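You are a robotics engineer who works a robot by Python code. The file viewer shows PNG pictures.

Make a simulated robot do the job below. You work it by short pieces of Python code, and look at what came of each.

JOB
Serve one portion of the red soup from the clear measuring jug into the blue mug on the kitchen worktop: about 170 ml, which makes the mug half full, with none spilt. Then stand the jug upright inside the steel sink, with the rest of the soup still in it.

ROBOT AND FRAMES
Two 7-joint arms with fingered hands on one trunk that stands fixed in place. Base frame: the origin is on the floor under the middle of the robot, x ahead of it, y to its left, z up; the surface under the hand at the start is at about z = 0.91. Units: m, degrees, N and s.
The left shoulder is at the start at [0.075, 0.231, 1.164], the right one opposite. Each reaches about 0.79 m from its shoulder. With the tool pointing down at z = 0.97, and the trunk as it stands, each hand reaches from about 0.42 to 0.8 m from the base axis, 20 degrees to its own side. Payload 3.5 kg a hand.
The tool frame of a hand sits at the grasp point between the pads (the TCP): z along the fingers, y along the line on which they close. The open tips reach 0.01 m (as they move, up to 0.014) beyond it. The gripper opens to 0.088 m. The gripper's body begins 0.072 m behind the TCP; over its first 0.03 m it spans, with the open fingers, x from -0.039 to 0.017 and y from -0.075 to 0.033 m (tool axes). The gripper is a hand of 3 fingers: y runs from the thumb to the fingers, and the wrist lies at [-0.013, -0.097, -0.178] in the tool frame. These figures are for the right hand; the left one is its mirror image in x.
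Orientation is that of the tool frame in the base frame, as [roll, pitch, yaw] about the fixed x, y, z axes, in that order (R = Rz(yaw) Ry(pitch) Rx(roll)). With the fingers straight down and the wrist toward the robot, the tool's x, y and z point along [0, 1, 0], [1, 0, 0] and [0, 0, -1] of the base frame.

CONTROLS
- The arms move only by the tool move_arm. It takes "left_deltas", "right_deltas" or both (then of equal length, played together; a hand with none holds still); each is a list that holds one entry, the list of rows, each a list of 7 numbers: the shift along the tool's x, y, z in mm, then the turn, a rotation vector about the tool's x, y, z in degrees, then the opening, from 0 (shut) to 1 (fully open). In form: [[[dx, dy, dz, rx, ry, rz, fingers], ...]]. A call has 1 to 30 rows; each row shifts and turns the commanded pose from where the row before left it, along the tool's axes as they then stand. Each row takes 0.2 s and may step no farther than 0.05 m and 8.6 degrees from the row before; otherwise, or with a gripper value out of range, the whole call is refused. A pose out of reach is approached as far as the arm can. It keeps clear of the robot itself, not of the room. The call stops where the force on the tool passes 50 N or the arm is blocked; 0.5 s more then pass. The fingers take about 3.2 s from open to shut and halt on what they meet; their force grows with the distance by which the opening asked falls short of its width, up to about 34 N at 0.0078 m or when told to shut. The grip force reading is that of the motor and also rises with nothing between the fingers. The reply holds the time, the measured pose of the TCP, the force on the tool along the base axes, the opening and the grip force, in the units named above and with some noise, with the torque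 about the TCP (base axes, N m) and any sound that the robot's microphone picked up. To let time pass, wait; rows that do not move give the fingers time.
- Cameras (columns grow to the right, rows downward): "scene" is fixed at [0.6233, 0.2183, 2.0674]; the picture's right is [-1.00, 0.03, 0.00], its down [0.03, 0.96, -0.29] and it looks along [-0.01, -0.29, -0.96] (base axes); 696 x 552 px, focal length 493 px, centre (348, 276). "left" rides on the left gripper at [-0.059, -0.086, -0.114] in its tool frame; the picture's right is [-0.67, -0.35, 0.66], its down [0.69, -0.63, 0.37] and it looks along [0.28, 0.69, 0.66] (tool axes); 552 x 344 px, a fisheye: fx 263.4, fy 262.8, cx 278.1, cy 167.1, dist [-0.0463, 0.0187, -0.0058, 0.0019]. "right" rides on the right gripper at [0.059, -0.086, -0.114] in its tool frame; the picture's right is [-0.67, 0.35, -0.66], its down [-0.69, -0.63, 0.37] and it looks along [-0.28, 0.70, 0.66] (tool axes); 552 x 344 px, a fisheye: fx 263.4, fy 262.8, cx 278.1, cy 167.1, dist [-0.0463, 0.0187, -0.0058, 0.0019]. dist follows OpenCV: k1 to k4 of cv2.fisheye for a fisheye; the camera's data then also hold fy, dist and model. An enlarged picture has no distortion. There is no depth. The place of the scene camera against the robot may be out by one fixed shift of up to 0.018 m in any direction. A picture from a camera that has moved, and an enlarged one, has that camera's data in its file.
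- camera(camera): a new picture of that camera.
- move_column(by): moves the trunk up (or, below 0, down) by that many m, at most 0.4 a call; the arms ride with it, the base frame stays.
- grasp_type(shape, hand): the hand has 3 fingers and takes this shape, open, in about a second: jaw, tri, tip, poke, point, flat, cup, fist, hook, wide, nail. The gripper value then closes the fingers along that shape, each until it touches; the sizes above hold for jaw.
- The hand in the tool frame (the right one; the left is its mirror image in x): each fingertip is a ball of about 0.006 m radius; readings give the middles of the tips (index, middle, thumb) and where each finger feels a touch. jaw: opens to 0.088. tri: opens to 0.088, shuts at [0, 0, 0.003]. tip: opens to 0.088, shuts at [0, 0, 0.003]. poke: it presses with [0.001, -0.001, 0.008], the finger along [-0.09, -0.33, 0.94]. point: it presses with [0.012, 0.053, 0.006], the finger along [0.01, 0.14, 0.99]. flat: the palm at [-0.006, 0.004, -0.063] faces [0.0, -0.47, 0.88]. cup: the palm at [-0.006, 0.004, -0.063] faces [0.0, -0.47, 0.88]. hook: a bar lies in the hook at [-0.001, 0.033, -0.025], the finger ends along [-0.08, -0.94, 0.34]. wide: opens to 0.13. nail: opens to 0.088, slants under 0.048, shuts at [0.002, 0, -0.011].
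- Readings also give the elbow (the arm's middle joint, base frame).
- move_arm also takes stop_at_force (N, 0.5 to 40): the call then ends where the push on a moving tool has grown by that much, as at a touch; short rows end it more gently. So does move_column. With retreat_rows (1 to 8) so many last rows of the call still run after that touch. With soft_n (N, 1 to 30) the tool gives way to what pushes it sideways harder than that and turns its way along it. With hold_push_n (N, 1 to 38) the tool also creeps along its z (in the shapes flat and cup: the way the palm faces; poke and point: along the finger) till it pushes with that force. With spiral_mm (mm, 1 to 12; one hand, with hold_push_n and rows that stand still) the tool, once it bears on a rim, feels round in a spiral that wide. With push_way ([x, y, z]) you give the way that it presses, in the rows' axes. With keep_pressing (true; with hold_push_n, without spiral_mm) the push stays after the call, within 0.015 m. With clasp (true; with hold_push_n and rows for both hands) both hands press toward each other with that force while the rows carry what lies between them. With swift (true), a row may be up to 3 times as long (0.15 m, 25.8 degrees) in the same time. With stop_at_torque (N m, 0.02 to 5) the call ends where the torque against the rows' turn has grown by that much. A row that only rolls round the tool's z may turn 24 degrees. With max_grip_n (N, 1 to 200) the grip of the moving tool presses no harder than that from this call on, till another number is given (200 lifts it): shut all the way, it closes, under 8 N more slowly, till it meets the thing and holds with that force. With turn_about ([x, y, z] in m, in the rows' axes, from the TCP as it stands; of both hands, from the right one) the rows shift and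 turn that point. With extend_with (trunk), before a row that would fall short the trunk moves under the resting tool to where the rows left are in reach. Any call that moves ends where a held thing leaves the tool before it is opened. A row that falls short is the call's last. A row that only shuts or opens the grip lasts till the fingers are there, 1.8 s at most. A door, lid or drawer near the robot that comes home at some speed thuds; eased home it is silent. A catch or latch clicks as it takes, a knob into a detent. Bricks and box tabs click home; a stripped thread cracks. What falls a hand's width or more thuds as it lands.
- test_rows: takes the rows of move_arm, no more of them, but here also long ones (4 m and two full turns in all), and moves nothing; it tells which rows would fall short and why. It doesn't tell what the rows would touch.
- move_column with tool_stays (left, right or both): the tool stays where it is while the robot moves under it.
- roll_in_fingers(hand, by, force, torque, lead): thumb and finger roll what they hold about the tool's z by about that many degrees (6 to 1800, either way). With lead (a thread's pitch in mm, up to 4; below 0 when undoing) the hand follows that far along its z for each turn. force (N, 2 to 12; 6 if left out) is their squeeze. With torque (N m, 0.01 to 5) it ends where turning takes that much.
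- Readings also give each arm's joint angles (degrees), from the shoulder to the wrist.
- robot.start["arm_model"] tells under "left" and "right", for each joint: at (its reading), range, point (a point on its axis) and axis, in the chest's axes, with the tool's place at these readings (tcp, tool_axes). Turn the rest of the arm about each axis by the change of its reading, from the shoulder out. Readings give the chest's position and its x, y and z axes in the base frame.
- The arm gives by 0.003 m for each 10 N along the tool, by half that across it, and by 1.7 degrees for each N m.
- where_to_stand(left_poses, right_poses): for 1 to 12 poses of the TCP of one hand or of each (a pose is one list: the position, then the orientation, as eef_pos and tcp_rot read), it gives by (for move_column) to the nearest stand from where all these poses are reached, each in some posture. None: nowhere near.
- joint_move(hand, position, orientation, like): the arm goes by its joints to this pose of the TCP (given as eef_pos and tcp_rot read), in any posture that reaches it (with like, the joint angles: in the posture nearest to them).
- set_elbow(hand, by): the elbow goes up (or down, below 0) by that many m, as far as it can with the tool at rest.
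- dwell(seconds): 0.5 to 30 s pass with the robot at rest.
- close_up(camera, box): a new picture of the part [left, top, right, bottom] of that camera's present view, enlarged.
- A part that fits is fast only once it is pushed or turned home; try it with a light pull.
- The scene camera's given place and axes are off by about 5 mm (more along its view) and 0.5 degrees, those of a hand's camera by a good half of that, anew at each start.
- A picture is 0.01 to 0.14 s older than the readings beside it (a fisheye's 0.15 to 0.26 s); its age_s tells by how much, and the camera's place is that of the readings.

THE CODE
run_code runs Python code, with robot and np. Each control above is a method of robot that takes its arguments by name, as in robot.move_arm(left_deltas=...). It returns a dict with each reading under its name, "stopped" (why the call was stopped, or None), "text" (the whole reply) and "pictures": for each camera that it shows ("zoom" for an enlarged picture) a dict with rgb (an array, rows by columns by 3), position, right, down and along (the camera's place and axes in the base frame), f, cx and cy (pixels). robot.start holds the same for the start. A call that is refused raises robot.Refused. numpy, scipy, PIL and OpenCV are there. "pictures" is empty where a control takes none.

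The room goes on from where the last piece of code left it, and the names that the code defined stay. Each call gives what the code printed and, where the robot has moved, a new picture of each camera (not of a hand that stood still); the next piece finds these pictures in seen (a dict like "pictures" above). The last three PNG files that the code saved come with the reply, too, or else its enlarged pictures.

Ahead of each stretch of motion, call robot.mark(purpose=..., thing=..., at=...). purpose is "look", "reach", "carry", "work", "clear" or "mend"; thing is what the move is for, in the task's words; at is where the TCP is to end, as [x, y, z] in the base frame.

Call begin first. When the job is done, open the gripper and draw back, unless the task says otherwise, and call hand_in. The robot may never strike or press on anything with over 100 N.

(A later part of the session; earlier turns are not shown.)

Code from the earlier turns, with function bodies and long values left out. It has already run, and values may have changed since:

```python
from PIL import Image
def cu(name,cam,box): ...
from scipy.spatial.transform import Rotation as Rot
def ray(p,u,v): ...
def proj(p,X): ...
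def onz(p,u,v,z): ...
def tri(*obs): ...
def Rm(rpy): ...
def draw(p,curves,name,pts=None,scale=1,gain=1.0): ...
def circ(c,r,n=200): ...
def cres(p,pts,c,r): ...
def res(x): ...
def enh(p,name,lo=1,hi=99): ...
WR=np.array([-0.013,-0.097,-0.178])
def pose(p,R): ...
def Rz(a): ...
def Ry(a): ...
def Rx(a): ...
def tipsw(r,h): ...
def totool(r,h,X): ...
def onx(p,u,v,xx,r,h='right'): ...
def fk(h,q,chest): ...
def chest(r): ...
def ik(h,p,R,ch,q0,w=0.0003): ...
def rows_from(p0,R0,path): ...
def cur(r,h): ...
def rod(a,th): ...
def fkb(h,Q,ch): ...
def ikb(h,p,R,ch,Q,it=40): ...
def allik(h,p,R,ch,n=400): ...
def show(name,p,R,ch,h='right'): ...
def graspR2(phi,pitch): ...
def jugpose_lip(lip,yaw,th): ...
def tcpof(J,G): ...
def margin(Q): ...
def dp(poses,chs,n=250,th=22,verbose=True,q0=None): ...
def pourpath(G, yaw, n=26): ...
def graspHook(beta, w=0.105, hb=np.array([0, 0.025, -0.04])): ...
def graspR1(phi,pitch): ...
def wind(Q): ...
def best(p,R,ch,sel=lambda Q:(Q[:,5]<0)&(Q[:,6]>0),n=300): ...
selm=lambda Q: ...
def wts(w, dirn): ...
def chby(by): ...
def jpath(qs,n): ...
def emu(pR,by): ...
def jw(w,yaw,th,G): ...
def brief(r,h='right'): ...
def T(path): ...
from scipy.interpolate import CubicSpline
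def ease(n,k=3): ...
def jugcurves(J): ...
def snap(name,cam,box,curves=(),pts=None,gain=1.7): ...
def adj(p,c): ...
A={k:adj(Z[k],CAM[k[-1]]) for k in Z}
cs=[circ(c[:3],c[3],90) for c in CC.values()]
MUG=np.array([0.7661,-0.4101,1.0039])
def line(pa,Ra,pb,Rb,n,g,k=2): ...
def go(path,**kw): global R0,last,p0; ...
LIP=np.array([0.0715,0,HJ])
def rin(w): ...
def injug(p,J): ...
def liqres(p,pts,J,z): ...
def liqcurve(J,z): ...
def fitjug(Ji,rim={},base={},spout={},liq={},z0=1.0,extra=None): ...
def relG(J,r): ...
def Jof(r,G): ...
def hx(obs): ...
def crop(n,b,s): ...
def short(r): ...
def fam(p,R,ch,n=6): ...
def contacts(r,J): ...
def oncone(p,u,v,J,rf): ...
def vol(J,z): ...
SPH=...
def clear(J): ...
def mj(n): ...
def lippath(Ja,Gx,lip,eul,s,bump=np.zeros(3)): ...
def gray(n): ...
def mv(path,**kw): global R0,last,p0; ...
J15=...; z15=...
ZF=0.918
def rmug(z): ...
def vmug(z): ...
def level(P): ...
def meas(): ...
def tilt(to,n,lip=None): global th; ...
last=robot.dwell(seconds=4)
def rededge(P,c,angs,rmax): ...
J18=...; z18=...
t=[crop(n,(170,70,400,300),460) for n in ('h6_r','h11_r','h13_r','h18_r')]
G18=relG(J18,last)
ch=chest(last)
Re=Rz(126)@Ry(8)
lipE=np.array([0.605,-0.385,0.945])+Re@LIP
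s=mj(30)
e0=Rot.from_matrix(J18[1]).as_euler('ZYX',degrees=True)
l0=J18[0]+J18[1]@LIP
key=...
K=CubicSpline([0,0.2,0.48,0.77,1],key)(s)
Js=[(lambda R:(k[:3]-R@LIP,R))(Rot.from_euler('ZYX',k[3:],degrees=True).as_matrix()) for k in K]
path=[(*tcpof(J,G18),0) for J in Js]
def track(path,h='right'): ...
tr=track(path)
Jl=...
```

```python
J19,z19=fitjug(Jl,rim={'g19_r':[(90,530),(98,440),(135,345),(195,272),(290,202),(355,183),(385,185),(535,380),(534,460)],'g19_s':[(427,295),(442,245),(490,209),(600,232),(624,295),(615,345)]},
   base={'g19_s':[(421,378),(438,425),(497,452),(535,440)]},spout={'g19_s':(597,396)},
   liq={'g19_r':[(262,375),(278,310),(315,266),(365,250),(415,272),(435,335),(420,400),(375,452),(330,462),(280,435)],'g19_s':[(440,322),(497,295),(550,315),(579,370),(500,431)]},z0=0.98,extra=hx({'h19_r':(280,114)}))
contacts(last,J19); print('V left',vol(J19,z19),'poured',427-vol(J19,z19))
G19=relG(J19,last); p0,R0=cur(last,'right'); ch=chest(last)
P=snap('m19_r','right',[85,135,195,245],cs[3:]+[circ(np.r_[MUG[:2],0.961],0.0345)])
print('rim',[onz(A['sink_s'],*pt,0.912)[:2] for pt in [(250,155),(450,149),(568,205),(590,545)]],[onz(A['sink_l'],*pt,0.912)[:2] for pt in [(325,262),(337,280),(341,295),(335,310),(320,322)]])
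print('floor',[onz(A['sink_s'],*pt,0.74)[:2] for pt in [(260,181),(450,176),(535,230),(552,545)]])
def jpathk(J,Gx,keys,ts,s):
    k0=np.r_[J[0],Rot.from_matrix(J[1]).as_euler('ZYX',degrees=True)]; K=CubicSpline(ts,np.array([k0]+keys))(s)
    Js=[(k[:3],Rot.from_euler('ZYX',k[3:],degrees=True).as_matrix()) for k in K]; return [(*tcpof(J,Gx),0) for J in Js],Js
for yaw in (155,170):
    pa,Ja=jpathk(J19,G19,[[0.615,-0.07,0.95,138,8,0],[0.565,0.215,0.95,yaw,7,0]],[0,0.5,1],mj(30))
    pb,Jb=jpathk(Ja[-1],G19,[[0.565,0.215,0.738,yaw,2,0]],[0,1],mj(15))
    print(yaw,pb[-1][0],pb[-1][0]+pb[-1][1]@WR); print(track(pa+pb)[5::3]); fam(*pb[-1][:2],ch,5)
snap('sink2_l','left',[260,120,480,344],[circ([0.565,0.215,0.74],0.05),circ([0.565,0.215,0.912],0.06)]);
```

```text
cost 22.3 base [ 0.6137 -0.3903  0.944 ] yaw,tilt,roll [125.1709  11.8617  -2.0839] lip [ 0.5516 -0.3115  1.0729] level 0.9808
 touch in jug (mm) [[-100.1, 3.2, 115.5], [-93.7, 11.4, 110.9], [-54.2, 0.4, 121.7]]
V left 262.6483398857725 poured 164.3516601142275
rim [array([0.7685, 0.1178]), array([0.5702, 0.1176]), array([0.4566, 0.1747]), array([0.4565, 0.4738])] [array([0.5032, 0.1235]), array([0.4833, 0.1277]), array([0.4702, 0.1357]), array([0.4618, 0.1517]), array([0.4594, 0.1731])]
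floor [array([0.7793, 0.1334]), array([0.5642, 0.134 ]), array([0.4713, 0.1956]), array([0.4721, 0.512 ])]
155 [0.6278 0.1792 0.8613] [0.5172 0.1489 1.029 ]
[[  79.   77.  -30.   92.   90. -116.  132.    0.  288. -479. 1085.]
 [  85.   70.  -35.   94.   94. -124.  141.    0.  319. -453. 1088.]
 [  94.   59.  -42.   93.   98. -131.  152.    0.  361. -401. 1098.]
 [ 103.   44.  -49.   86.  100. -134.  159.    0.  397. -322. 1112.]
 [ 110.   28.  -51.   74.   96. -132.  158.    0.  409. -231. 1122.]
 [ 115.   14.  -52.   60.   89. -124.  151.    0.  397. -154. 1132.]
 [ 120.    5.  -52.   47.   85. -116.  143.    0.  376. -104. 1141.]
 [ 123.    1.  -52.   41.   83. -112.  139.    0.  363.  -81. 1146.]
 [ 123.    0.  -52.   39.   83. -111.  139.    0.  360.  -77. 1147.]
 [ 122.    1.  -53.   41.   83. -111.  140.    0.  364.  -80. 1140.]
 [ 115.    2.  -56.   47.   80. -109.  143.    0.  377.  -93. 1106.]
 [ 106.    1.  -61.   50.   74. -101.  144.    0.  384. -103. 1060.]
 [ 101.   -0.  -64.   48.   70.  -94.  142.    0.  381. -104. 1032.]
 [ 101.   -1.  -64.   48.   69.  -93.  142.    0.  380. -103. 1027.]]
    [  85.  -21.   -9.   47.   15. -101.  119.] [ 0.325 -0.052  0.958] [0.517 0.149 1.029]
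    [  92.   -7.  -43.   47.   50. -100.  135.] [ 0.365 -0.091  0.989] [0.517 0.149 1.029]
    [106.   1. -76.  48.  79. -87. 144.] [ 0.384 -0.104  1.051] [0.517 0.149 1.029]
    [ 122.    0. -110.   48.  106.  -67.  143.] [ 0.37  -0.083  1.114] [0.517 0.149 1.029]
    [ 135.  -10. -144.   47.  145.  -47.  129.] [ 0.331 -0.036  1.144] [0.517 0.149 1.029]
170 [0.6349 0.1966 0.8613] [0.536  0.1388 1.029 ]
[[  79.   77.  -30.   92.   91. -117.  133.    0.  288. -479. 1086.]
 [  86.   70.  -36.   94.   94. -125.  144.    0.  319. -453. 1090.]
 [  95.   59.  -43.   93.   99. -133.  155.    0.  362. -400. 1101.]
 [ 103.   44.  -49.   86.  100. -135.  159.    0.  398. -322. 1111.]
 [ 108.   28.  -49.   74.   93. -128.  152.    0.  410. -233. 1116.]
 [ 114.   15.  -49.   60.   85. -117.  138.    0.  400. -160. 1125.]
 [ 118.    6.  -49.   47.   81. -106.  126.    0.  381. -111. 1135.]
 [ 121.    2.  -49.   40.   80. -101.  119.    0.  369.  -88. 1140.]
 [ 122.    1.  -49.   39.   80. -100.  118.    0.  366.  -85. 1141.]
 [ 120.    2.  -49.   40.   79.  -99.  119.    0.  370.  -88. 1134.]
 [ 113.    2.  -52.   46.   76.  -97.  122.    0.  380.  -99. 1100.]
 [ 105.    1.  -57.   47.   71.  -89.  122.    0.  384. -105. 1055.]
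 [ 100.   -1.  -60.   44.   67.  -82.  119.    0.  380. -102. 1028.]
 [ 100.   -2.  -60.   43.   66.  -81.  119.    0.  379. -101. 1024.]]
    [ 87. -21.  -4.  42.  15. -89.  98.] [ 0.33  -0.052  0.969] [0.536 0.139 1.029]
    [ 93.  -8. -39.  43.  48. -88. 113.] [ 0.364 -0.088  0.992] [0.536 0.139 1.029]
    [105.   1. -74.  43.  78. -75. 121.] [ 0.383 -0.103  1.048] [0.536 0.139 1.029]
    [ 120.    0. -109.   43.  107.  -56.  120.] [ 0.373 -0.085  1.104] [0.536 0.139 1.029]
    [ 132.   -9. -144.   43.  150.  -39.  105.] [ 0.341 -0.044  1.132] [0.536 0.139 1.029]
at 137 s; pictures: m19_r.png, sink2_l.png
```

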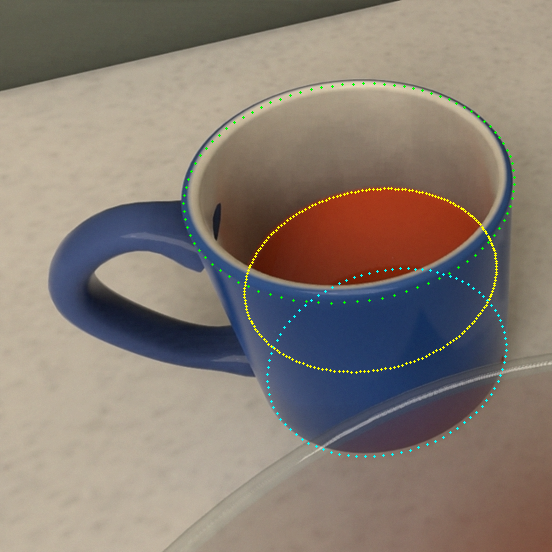

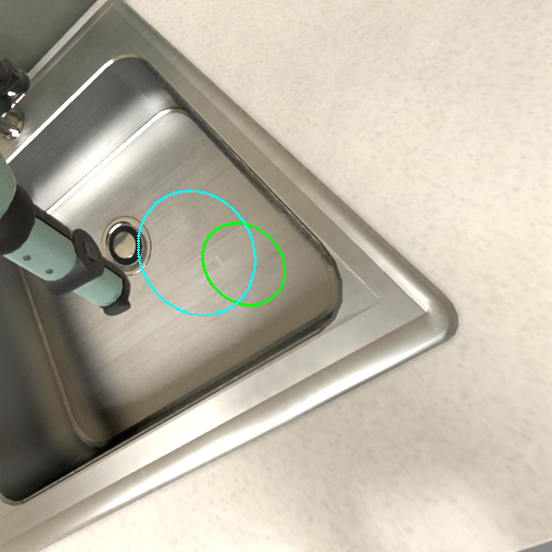

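```python
SK=np.array([0.560,0.222])
pa,Ja=jpathk(J19,G19,[[0.62,-0.07,0.95,142,9,0],[*SK,0.95,162,7,0]],[0,0.5,1],0.5*(mj(30)+ease(30,9)))
pb,Jb=jpathk(Ja[-1],G19,[[*SK,0.738,162,2,0]],[0,1],mj(15))
tr=track(pa+pb); print(tr[[10,15,20,29,44]])
def sinkclear(p,R):
    out=[]
    for c,r_ in SPH:
        X=p+R@c; dh=max(0,min(X[0]-0.462,X[1]-0.122)); out.append(np.hypot(dh,max(0,X[2]-0.916))-r_)
    return np.round(out,3)
print(sinkclear(*pb[-1][:2]))
pl0,Rl0=cur(last,'left'); sl=np.r_[mj(20),np.ones(10)]
pL=[(pl0+np.array([-0.08,0.27,0.03])*t,Rz(25*t)@Rl0,1) for t in sl]; trl=track(pL,'left'); print(pl0,trl[[0,10,19]])
if tr[:,7].max()<1 and trl[:,7].max()<1 and tr[:,3].min()>25:
    robot.mark(purpose="carry",thing="clear measuring jug",at=list(map(float,pb[-1][0])))
    mv(pa,left_deltas=[rows_from(pl0,Rl0,pL)]); print(last['right_joint angles'],last['right_elbow'],last['left_eef_pos'],pa[-1][0]); Jl=Jof(last,G19)
    snap('h20_r','right',[215,150,325,275],[],tipsw(last,'right'),gain=2.2)
    snap('g20_r','right',[60,130,360,344],jugcurves(Jl))
    snap('g20_s','scene',[290,310,480,480],jugcurves(Jl))
```

```text
[[  92.   60.  -40.   92.   95. -128.  146.    0.  357. -409. 1092.]
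 [ 104.   39.  -47.   82.   95. -131.  152.    0.  405. -295. 1108.]
 [ 113.   17.  -50.   63.   87. -121.  144.    0.  403. -172. 1124.]
 [ 123.   -0.  -50.   39.   81. -106.  130.    0.  360.  -76. 1144.]
 [ 100.   -2.  -62.   45.   67.  -88.  132.    0.  377.  -98. 1025.]]
[0.116 0.086 0.072 0.052 0.032 0.024 0.017 0.022 0.041 0.063 0.074 0.025 0.051]
[0.5279 0.1601 1.2308] [[ 141.   67.  -77.   88.  135. -117.   92.    0.  291.  381. 1269.]
 [ 147.   88.  -82.   93.  142. -131.   96.    0.  216.  459. 1247.]
 [ 150.   97.  -84.   87.  143. -142.   95.    0.  181.  485. 1227.]]
143.0 [0.6201, 0.1779, 1.0813] F [-0.7, -1.2, -4.2] T [-0.12, -0.24, 0.01] g 17.0 [[5.4, 26.8, 2.9], [-8.5, 17.0, 2.0], [0.9, -25.7, 3.0]] [[4.8, 23.7, 3.8], [-4.6, 19.1, 2.8], [1.7, -22.4, 1.8]]
[120.1, 4.0, -48.9, 46.8, 81.5, -111.8, 134.9] [0.3702, -0.0975, 1.1382] [0.4442, 0.4311, 1.2628] [0.6162 0.1975 1.0791]
at 143 s; pictures: scene, right, left, h20_r.png, g20_r.png, g20_s.png
```

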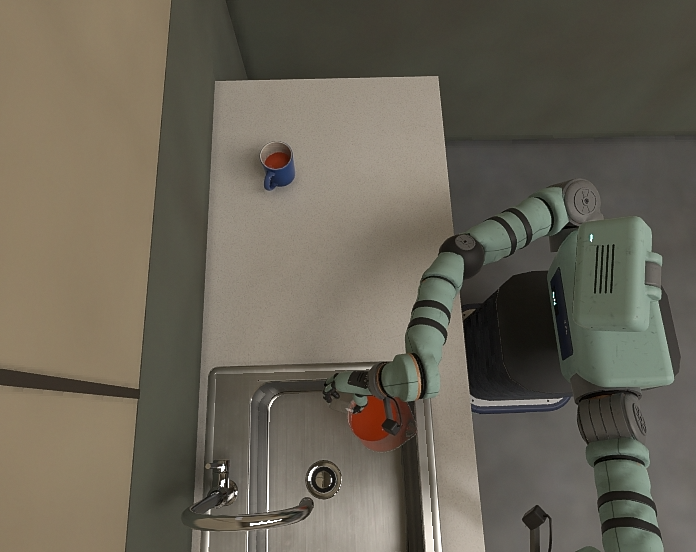

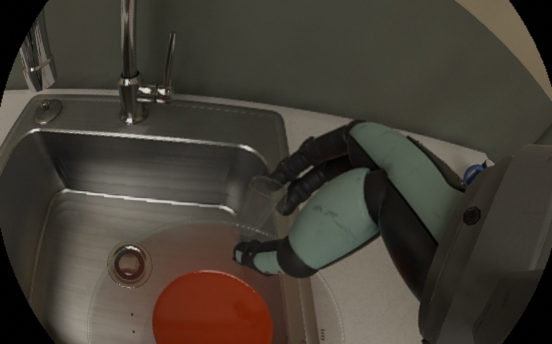

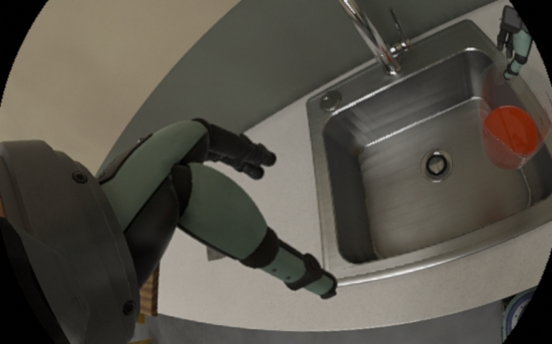

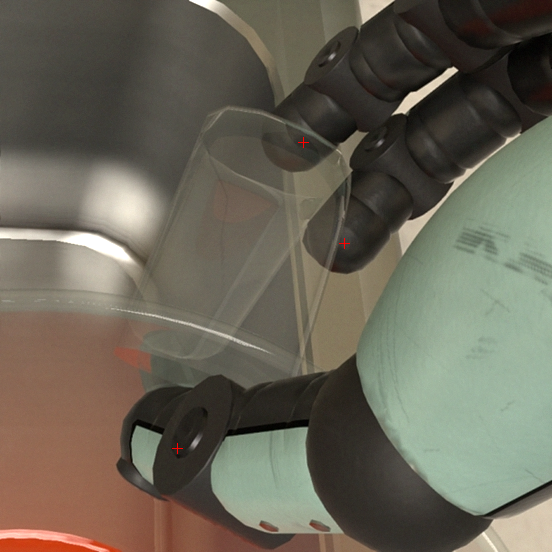

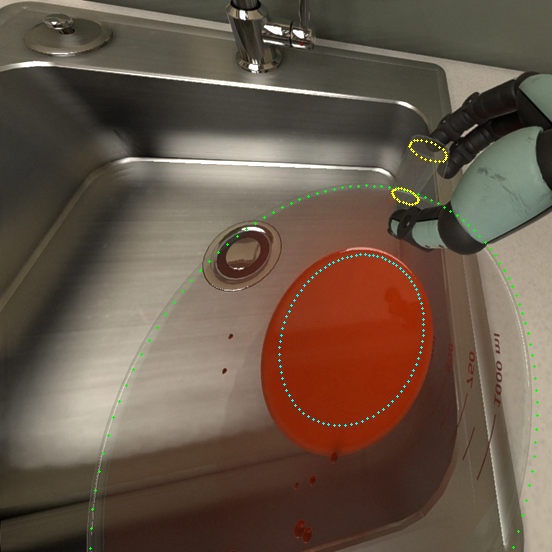

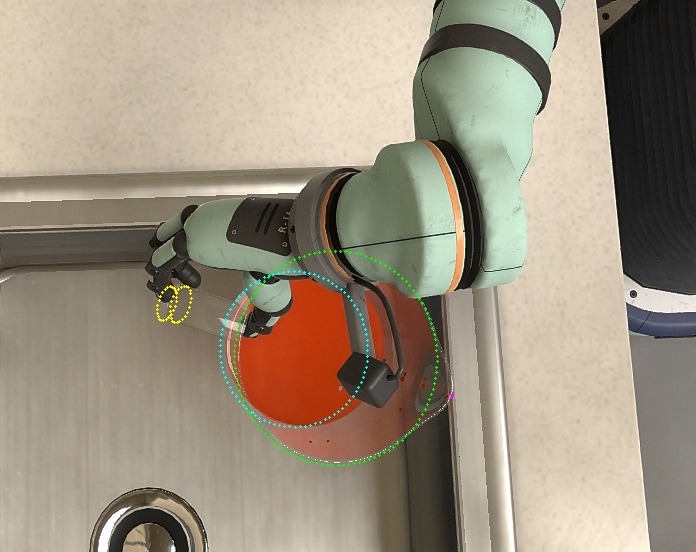

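```python
print(last['text'])
last=robot.dwell(seconds=0.5); brief(last)
Jl=Jof(last,G19); print(Jl[0],Rot.from_matrix(Jl[1]).as_euler('ZYX',degrees=True),Rot.from_matrix(cur(last,'right')[1]@pa[-1][1].T).as_rotvec(degrees=True))
snap('g21_l','left',[400,10,552,230],jugcurves(Jl));
print('drain',tri((A['sink_s'],356.5,384),(A['sink_l'],169.5,255),(A['g20_r'],242,256)))
```

```text
time_s: 143.0
left_eef_pos: [0.4442, 0.4311, 1.2628]
left_tcp_rot: [179.9, 0.2, 115.1]
left_ft_force: [-0.1, 0.4, 0.4]
left_wrist_torque: [0.03, 0.02, 0.02]
left_finger_gap: 0.0875
left_grip_force: 0.1
left_shape: jaw
left_fingertips: [[-0.0051, 0.0487, 0.0016], [0.0093, 0.0502, 0.0033], [0.0, -0.051, 0.0006]]
left_joint angles: [152.4, 96.8, -84.6, 87.1, 145.4, -144.1, 97.1]
left_elbow: [0.1786, 0.4842, 1.224]
right_eef_pos: [0.6201, 0.1779, 1.0813]
right_tcp_rot: [-177.2, -25.8, 60.4]
right_ft_force: [-0.7, -1.2, -4.2]
right_wrist_torque: [-0.12, -0.24, 0.01]
right_finger_gap: 0.0337
right_grip_force: 17.0
right_shape: wide
right_fingertips: [[0.0054, 0.0268, 0.0029], [-0.0085, 0.017, 0.002], [0.0009, -0.0257, 0.003]]
right_touch: [[0.0048, 0.0237, 0.0038], [-0.0046, 0.0191, 0.0028], [0.0017, -0.0224, 0.0018]]
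right_joint angles: [120.1, 4.0, -48.9, 46.8, 81.5, -111.8, 134.9]
right_elbow: [0.3702, -0.0975, 1.1382]
right hand out of reach, approached as far as the arm can: row 27 (row 27: the arm would meet the robot's body; short by 0.009 m and 1.0 degrees)
left joints allow a turn about the tool's z of: [50.0, -30.0]
right joints allow a turn about the tool's z of: [0.0, -130.0]
trunk travel left (down, up): [-0.144, 0.31]
chest position: [0.0504, 0.0022, 1.0611]
chest axes: [[0.967, -0.0005, -0.2548], [0.0, 1.0, -0.002], [0.2548, 0.0019, 0.967]]
t 143.5 stopped None
   eef_pos [0.6207, 0.1778, 1.0818]
   tcp_rot [-177.1, -25.4, 60.2]
   ft_force [0.6, 0.7, -4.8]
   wrist_torque [-0.08, -0.26, 0.02]
   finger_gap 0.0337
   grip_force 16.9
   fingertips [[0.0054, 0.0268, 0.0029], [-0.0085, 0.017, 0.002], [0.0009, -0.0257, 0.003]]
   joint angles [120.4, 3.7, -48.8, 46.2, 81.7, -111.9, 134.6]
   elbow [0.3715, -0.0954, 1.1373]
  chest [0.0503, 0.0026, 1.0611] [0.967, -0.0006, -0.2546] [-0.144, 0.31]
  * left_mean force [0.22, -0.05, 0.18]
  * right_mean force [0.08, -0.07, -3.89]
  * right_touch [[0.0051, 0.0238, 0.0037], [-0.0044, 0.0192, 0.0033], [0.001, -0.0219, 0.0019]]
[0.5654 0.2034 0.9525] [160.2322   7.1738   0.2595] [-0.2999 -0.0811 -1.7998]
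drain (array([0.6731, 0.3503, 0.7373]), [0.0004, 0.0015, 0.0018])
at 143 s; pictures: scene, g21_l.png
```

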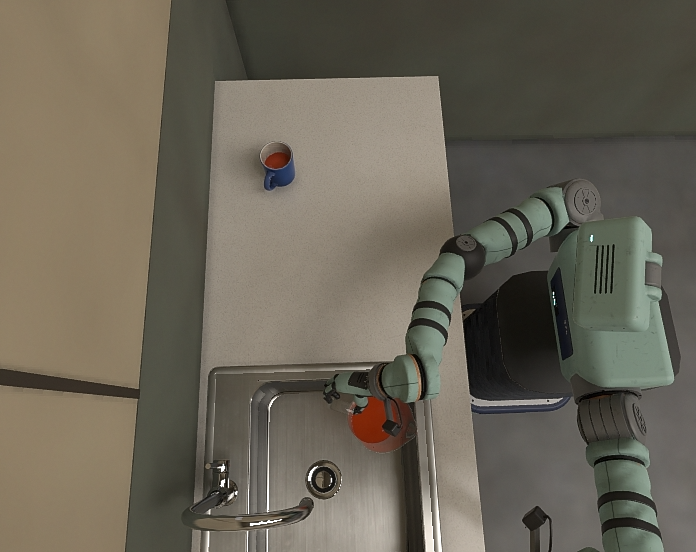

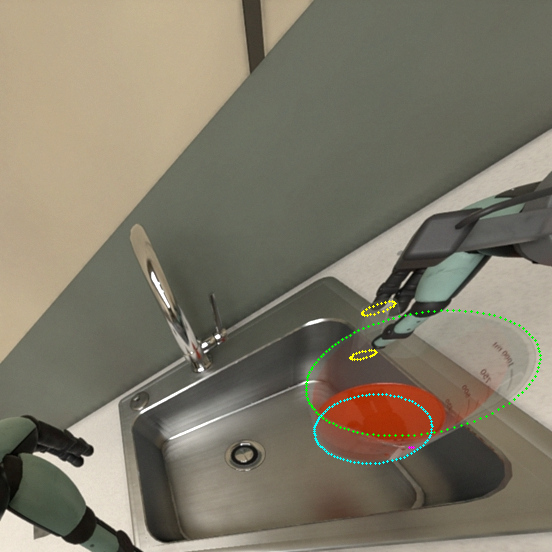

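```python
ch=chest(last); p0,R0=cur(last,'right')
for xy,yaw in (((0.565,0.203),160),((0.563,0.203),175),((0.56,0.2),185),((0.555,0.198),180),((0.555,0.205),190)):
    pb,Jb=jpathk(Jl,G19,[[*xy,0.738,yaw,2,0]],[0,1],mj(12)); tr=track(pb)
    print(xy,yaw,'wrist',pb[-1][0]+pb[-1][1]@WR,'clear',sinkclear(*pb[-1][:2])); print(tr[[3,5,7,11]])
```

```text
(0.565, 0.203) 160 wrist [0.5232 0.133  1.029 ] clear [ 0.11   0.074  0.068  0.048  0.025  0.012 -0.002  0.001  0.021  0.042  0.054  0.003  0.028]
[[ 115.    4.  -51.   51.   79. -109.  136.    0.  383. -103. 1112.]
 [ 107.    4.  -55.   55.   75. -105.  138.    0.  390. -114. 1072.]
 [ 101.    4.  -58.   55.   70.  -98.  137.    0.  390. -119. 1037.]
 [  97.    2.  -61.   52.   66.  -92.  136.    0.  386. -119. 1016.]]
(0.563, 0.203) 175 wrist [0.5407 0.1245 1.029 ] clear [0.11  0.075 0.068 0.047 0.025 0.015 0.009 0.016 0.033 0.053 0.067 0.029 0.054]
[[ 114.    5.  -51.   51.   79. -107.  132.    0.  384. -105. 1111.]
 [ 107.    5.  -54.   54.   74.  -98.  127.    0.  391. -117. 1071.]
 [ 101.    4.  -57.   52.   69.  -88.  120.    0.  390. -120. 1036.]
 [  97.    2.  -59.   48.   67.  -80.  113.    0.  385. -116. 1017.]]
(0.56, 0.2) 185 wrist [0.5517 0.1188 1.029 ] clear [0.108 0.075 0.068 0.047 0.025 0.018 0.015 0.024 0.038 0.058 0.073 0.045 0.068]
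[[ 114.    5.  -50.   51.   79. -106.  130.    0.  385. -107. 1110.]
 [ 106.    5.  -53.   54.   74.  -95.  121.    0.  392. -119. 1069.]
 [ 100.    4.  -55.   50.   70.  -83.  108.    0.  390. -121. 1035.]
 [  97.    1.  -56.   45.   69.  -74.   98.    0.  384. -114. 1016.]]
(0.555, 0.198) 180 wrist [0.5397 0.1179 1.029 ] clear [0.107 0.073 0.068 0.047 0.024 0.014 0.009 0.016 0.032 0.052 0.066 0.034 0.058]
[[ 114.    5.  -51.   51.   79. -107.  132.    0.  385. -107. 1110.]
 [ 106.    6.  -53.   55.   74.  -98.  125.    0.  393. -122. 1068.]
 [ 100.    5.  -56.   54.   70.  -87.  116.    0.  392. -127. 1032.]
 [  96.    3.  -58.   51.   68.  -79.  108.    0.  388. -125. 1012.]]
(0.555, 0.205) 190 wrist [0.5538 0.1234 1.029 ] clear [0.109 0.078 0.068 0.048 0.028 0.024 0.025 0.035 0.048 0.068 0.082 0.06  0.082]
[[ 114.    5.  -50.   51.   79. -105.  129.    0.  384. -107. 1110.]
 [ 106.    5.  -53.   53.   74.  -93.  117.    0.  391. -118. 1069.]
 [ 101.    3.  -54.   49.   71.  -80.  102.    0.  388. -116. 1035.]
 [  98.   -1.  -55.   42.   71.  -71.   90.    0.  381. -105. 1018.]]
at 143 s; pictures: none, as the robot has not moved
```

```python
pb,Jb=jpathk(Jl,G19,[[0.558,0.202,0.770,182,2,0]],[0,1],mj(20))
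robot.mark(purpose="carry",thing="clear measuring jug",at=list(map(float,pb[-1][0]-[0,0,0.032])))
mv(pb); print(last['right_joint angles'],last['right_elbow'],pb[-1][0],[l for l in last['text'].split('\n') if 'short' in l]); Jl=Jof(last,G19)
print(Jl[0],Rot.from_matrix(Jl[1]).as_euler('ZYX',degrees=True),sinkclear(cur(last,'right')[0]-[0,0,0.035],cur(last,'right')[1]))
snap('g22_r','right',[60,130,360,344],jugcurves(Jl))
snap('g22_s','scene',[290,320,470,470],jugcurves(Jl))
snap('g22_l','left',[440,90,552,220],jugcurves(Jl));
```

```text
148.3 [0.6307, 0.1976, 0.8929] F [0.8, -0.1, -3.6] T [-0.03, -0.26, 0.03] g 16.8 [[5.4, 26.8, 2.9], [-8.5, 17.0, 2.0], [-0.4, -26.5, 3.1]] [[4.6, 24.4, 4.4], [-5.2, 18.9, 4.0], [1.1, -22.1, 2.3]]
[99.3, 2.9, -54.3, 49.5, 70.3, -81.1, 104.6] [0.3871, -0.1216, 1.0304] [0.6302 0.1986 0.8933] []
[0.5586 0.2004 0.7696] [-177.4194    2.0617   -0.0412] [0.106 0.072 0.064 0.044 0.022 0.014 0.012 0.022 0.036 0.057 0.071 0.041 0.064]
at 148 s; pictures: scene, right, g22_r.png, g22_s.png, g22_l.png
```

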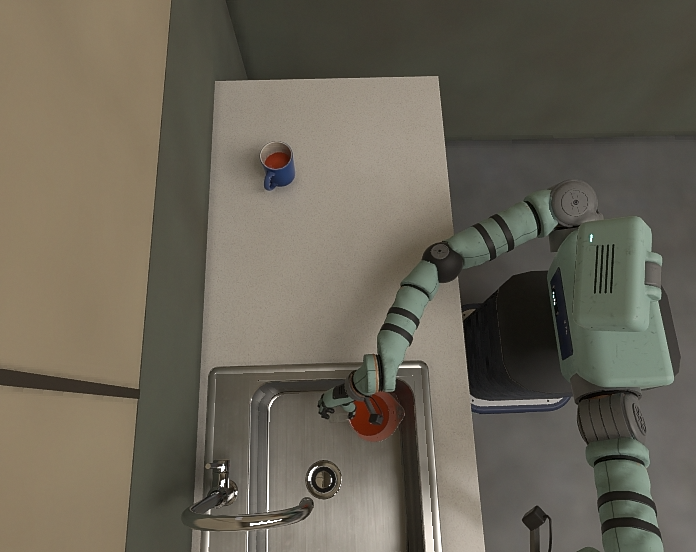

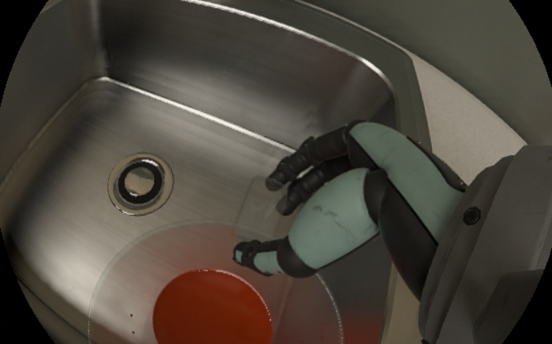

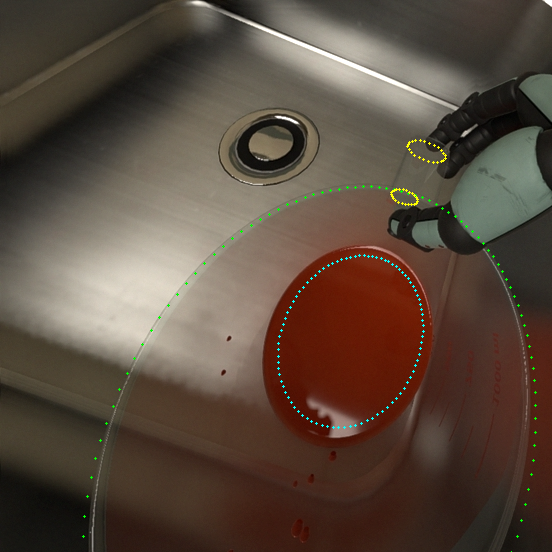

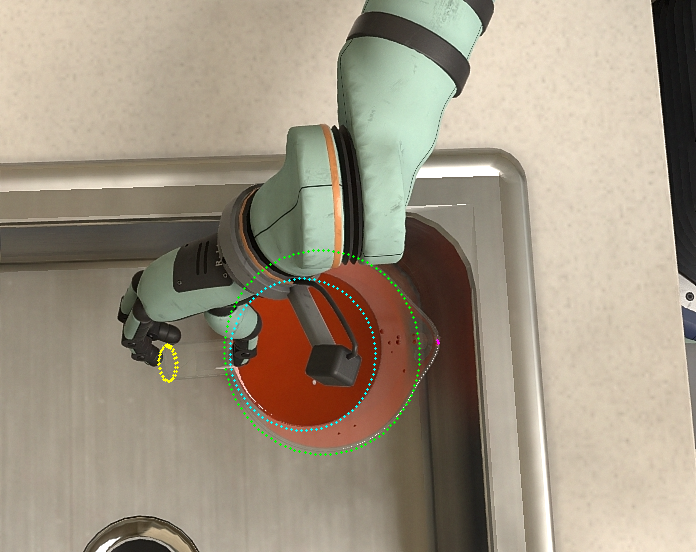

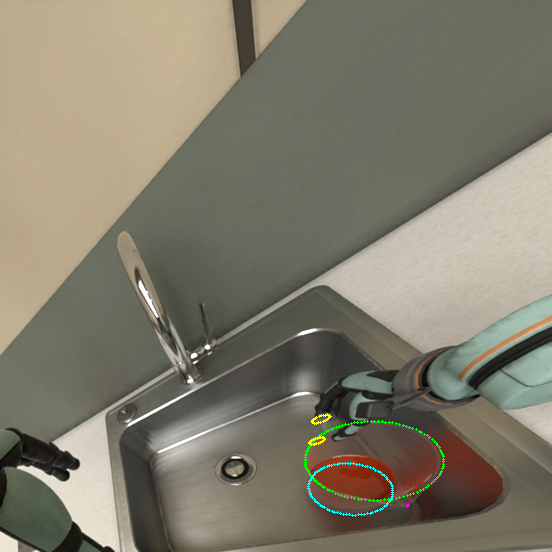

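```python
p0,R0=cur(last,'right'); Jl=Jof(last,G19); e=Rot.from_matrix(Jl[1]).as_euler('ZYX',degrees=True)
pd=[(*tcpof((Jl[0]+[0,0,-0.004*i],Rot.from_euler('ZYX',[e[0],e[1]-1.5*min(1,i/5),e[2]],degrees=True).as_matrix()),G19),0) for i in range(1,12)]
mv(pd,stop_at_force=3.5); print([l for l in last['text'].split('\n') if 'short' in l or 'sound' in l])
last=robot.dwell(seconds=0.6); short(last); Jl=Jof(last,G19); print(Jl[0],Rot.from_matrix(Jl[1]).as_euler('ZYX',degrees=True),last['right_elbow'])
snap('g23_r','right',[60,130,360,344],jugcurves(Jl))
snap('g23_s','scene',[305,355,425,455],jugcurves(Jl));
```

```text
150.7 [0.6344, 0.199, 0.8603] F [0.4, -0.7, -3.1] T [-0.03, -0.21, 0.01] g 17.2 [[5.4, 26.8, 2.9], [-8.5, 17.0, 2.0], [1.5, -25.6, 3.7]] [[4.5, 24.4, 4.4], [-4.8, 19.0, 4.0], [2.3, -22.0, 3.2]]
STOPPED stopped in row 10 (right hand): the force on the tool changed by as much as was asked; the commanded pose now lies on the row's line, as far along as the tool got
[]
151.3 [0.6343, 0.1989, 0.8603] F [-0.17, -0.26, -3.02] T [0.02, -0.25, 0.03] g 16.5 [[5.4, 26.8, 2.9], [-8.5, 17.0, 2.0], [1.5, -25.6, 3.7]] [[4.6, 24.3, 3.8], [-5.2, 18.9, 4.5], [2.4, -21.5, 3.3]]
[0.5582 0.2015 0.7394] [-177.3902    0.1984   -0.0542] [0.3803, -0.1093, 1.0197]
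at 151 s; pictures: scene, right, g23_r.png, g23_s.png
```

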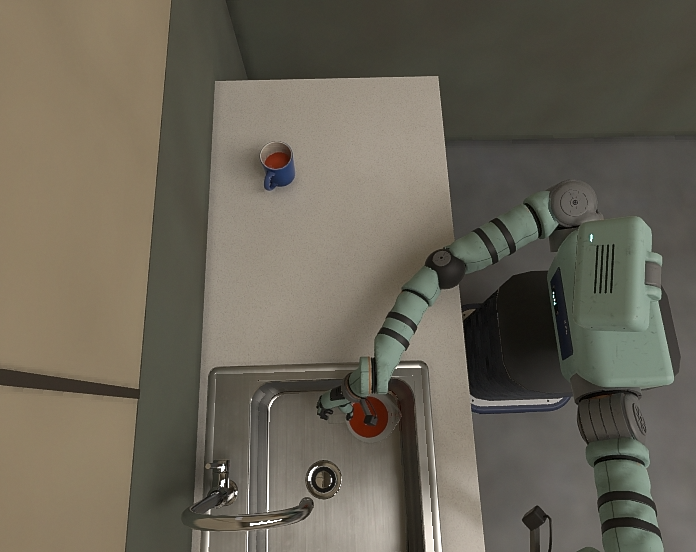

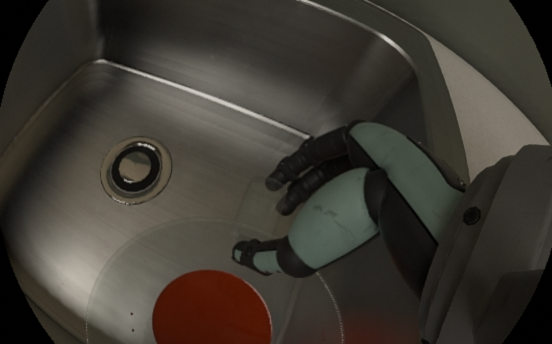

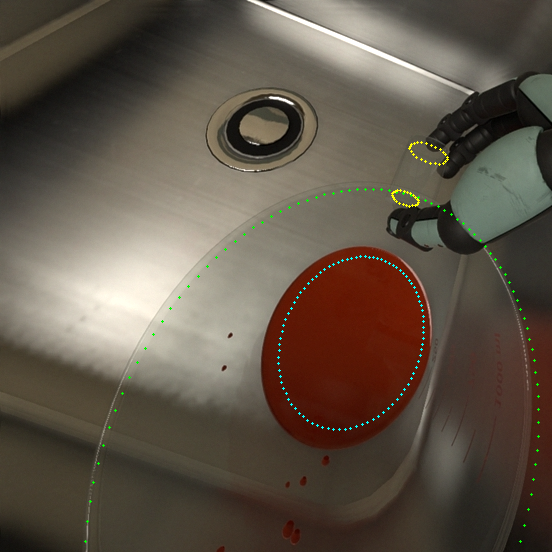

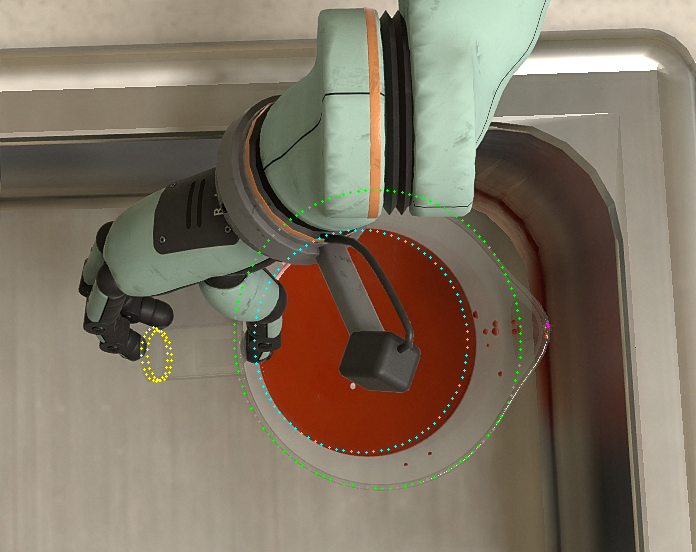

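```python
robot.mark(purpose="clear",thing="clear measuring jug",at=[0.63,0.06,1.06])
p0,R0=cur(last,'right'); pr=p0+[0,0,-0.001]
mv([(pr,R0,0),(pr,R0,0.54),(pr,R0,0.54),(pr,R0,0.54)]); print(last['right_finger_gap'])
if last['right_finger_gap']>0.062 and not any(t is not None for t in last.get('right_touch',[])):
    K=CubicSpline([0,0.3,0.65,1],np.array([[0,0,0],[0,-0.012,0.075],[0,-0.06,0.15],[-0.004,-0.14,0.2]]))(ease(12,3))
    mv([(pr+k,R0,0.54) for k in K]); print([l for l in last['text'].split('\n') if 'short' in l or 'sound' in l])
Jf=(np.array([0.558,0.2025,0.739]),Rz(181))
snap('f_s','scene',[305,355,425,455],jugcurves(Jf))
snap('f_l','left',[440,100,530,200],[])
snap('fm_s','scene',[195,70,465,370],[],gain=1.4);
```

```text
153.2 [0.6342, 0.1989, 0.8576] F [-0.01, 0.08, -0.09] T [-0.03, -0.02, 0.0] g 0.0 [[5.4, 41.0, 3.2], [-10.4, 41.3, 2.2], [-0.5, -40.8, 3.5]] []
0.0717
156.6 [0.6285, 0.059, 1.0583] F [0.2, -0.3, 0.0] T [-0.02, 0.01, 0.01] g 0.0 [[5.4, 41.0, 3.2], [-10.4, 41.3, 2.2], [-0.5, -40.8, 3.5]] []
[]
at 157 s; pictures: scene, right, f_s.png, f_l.png, fm_s.png
```

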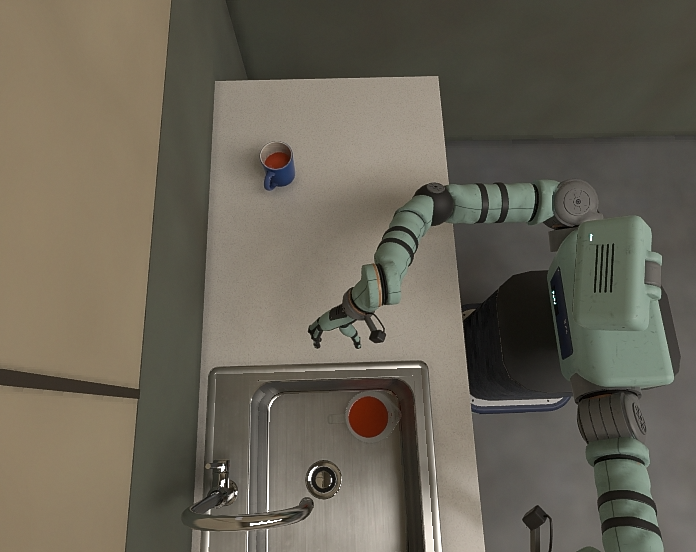

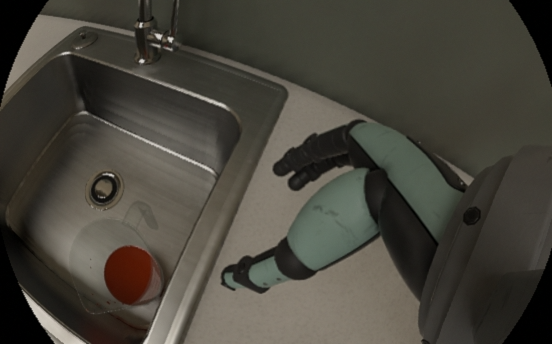

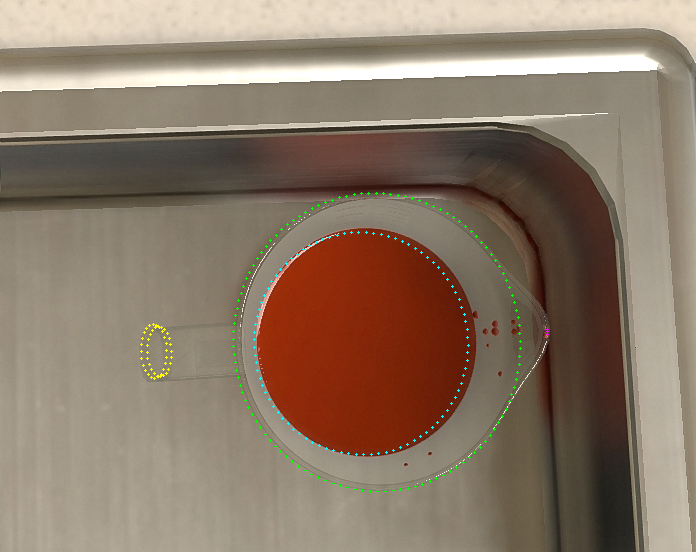

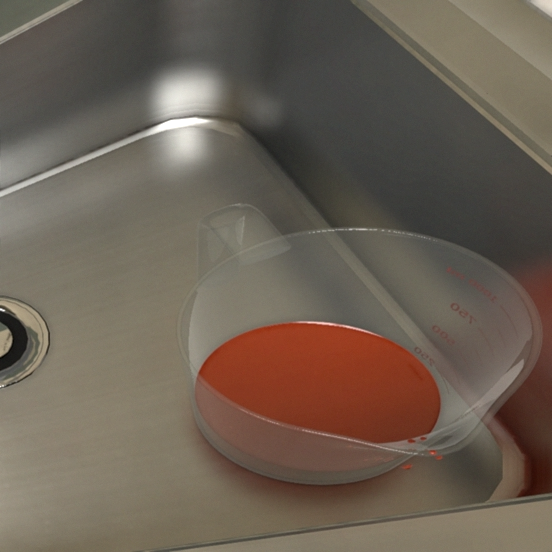

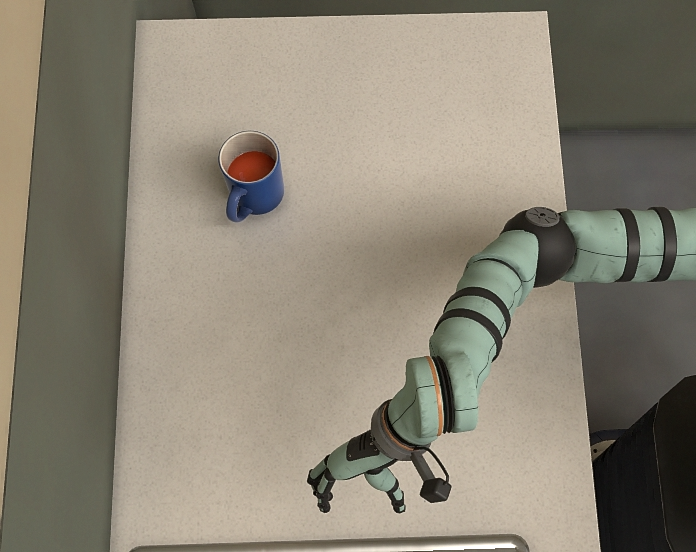

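```python
Jz,zz=fitjug(Jf,rim={'f_s':[(235,343),(278,237),(378,194),(460,222),(378,490),(278,447),(460,463)],'f_l':[(178,335),(200,283),(260,243),(345,227),(440,240),(510,278),(543,335)]},
  base={'f_l':[(205,442),(255,474),(320,486),(380,476)]},spout={'f_s':(549,333)},
  liq={'f_s':[(256,343),(366,228),(477,342),(366,456),(288,262),(444,423)],'f_l':[(195,388),(230,340),(305,322),(390,342),(441,402)]},z0=0.775)
print('left',vol(Jz,zz),'poured',427-vol(Jz,zz))
P=snap('mf_s','scene',[240,125,320,205],cs[3:4]); z,o=level(P); print(z,vmug(z),(z-ZF)/(MUG[2]-ZF))
```

```text
cost 9.1 base [0.5584 0.2034 0.7397] yaw,tilt,roll [-179.2606    0.2957   -0.2247] lip [0.4862 0.2019 0.8861] level 0.7782
left 268.31256798991575 poured 158.68743201008425
0.9602499999999954 156.30329905689615 0.4918509895226468
at 157 s; pictures: mf_s.png
```

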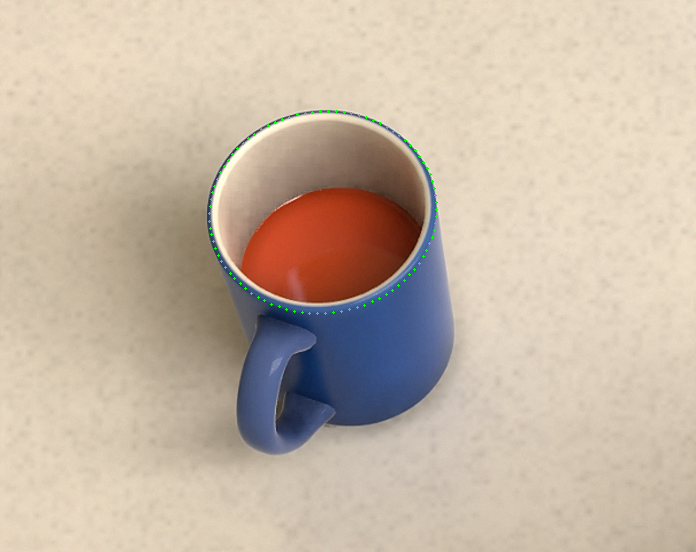

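Request:
hand_in()

```text
Handed in.
```

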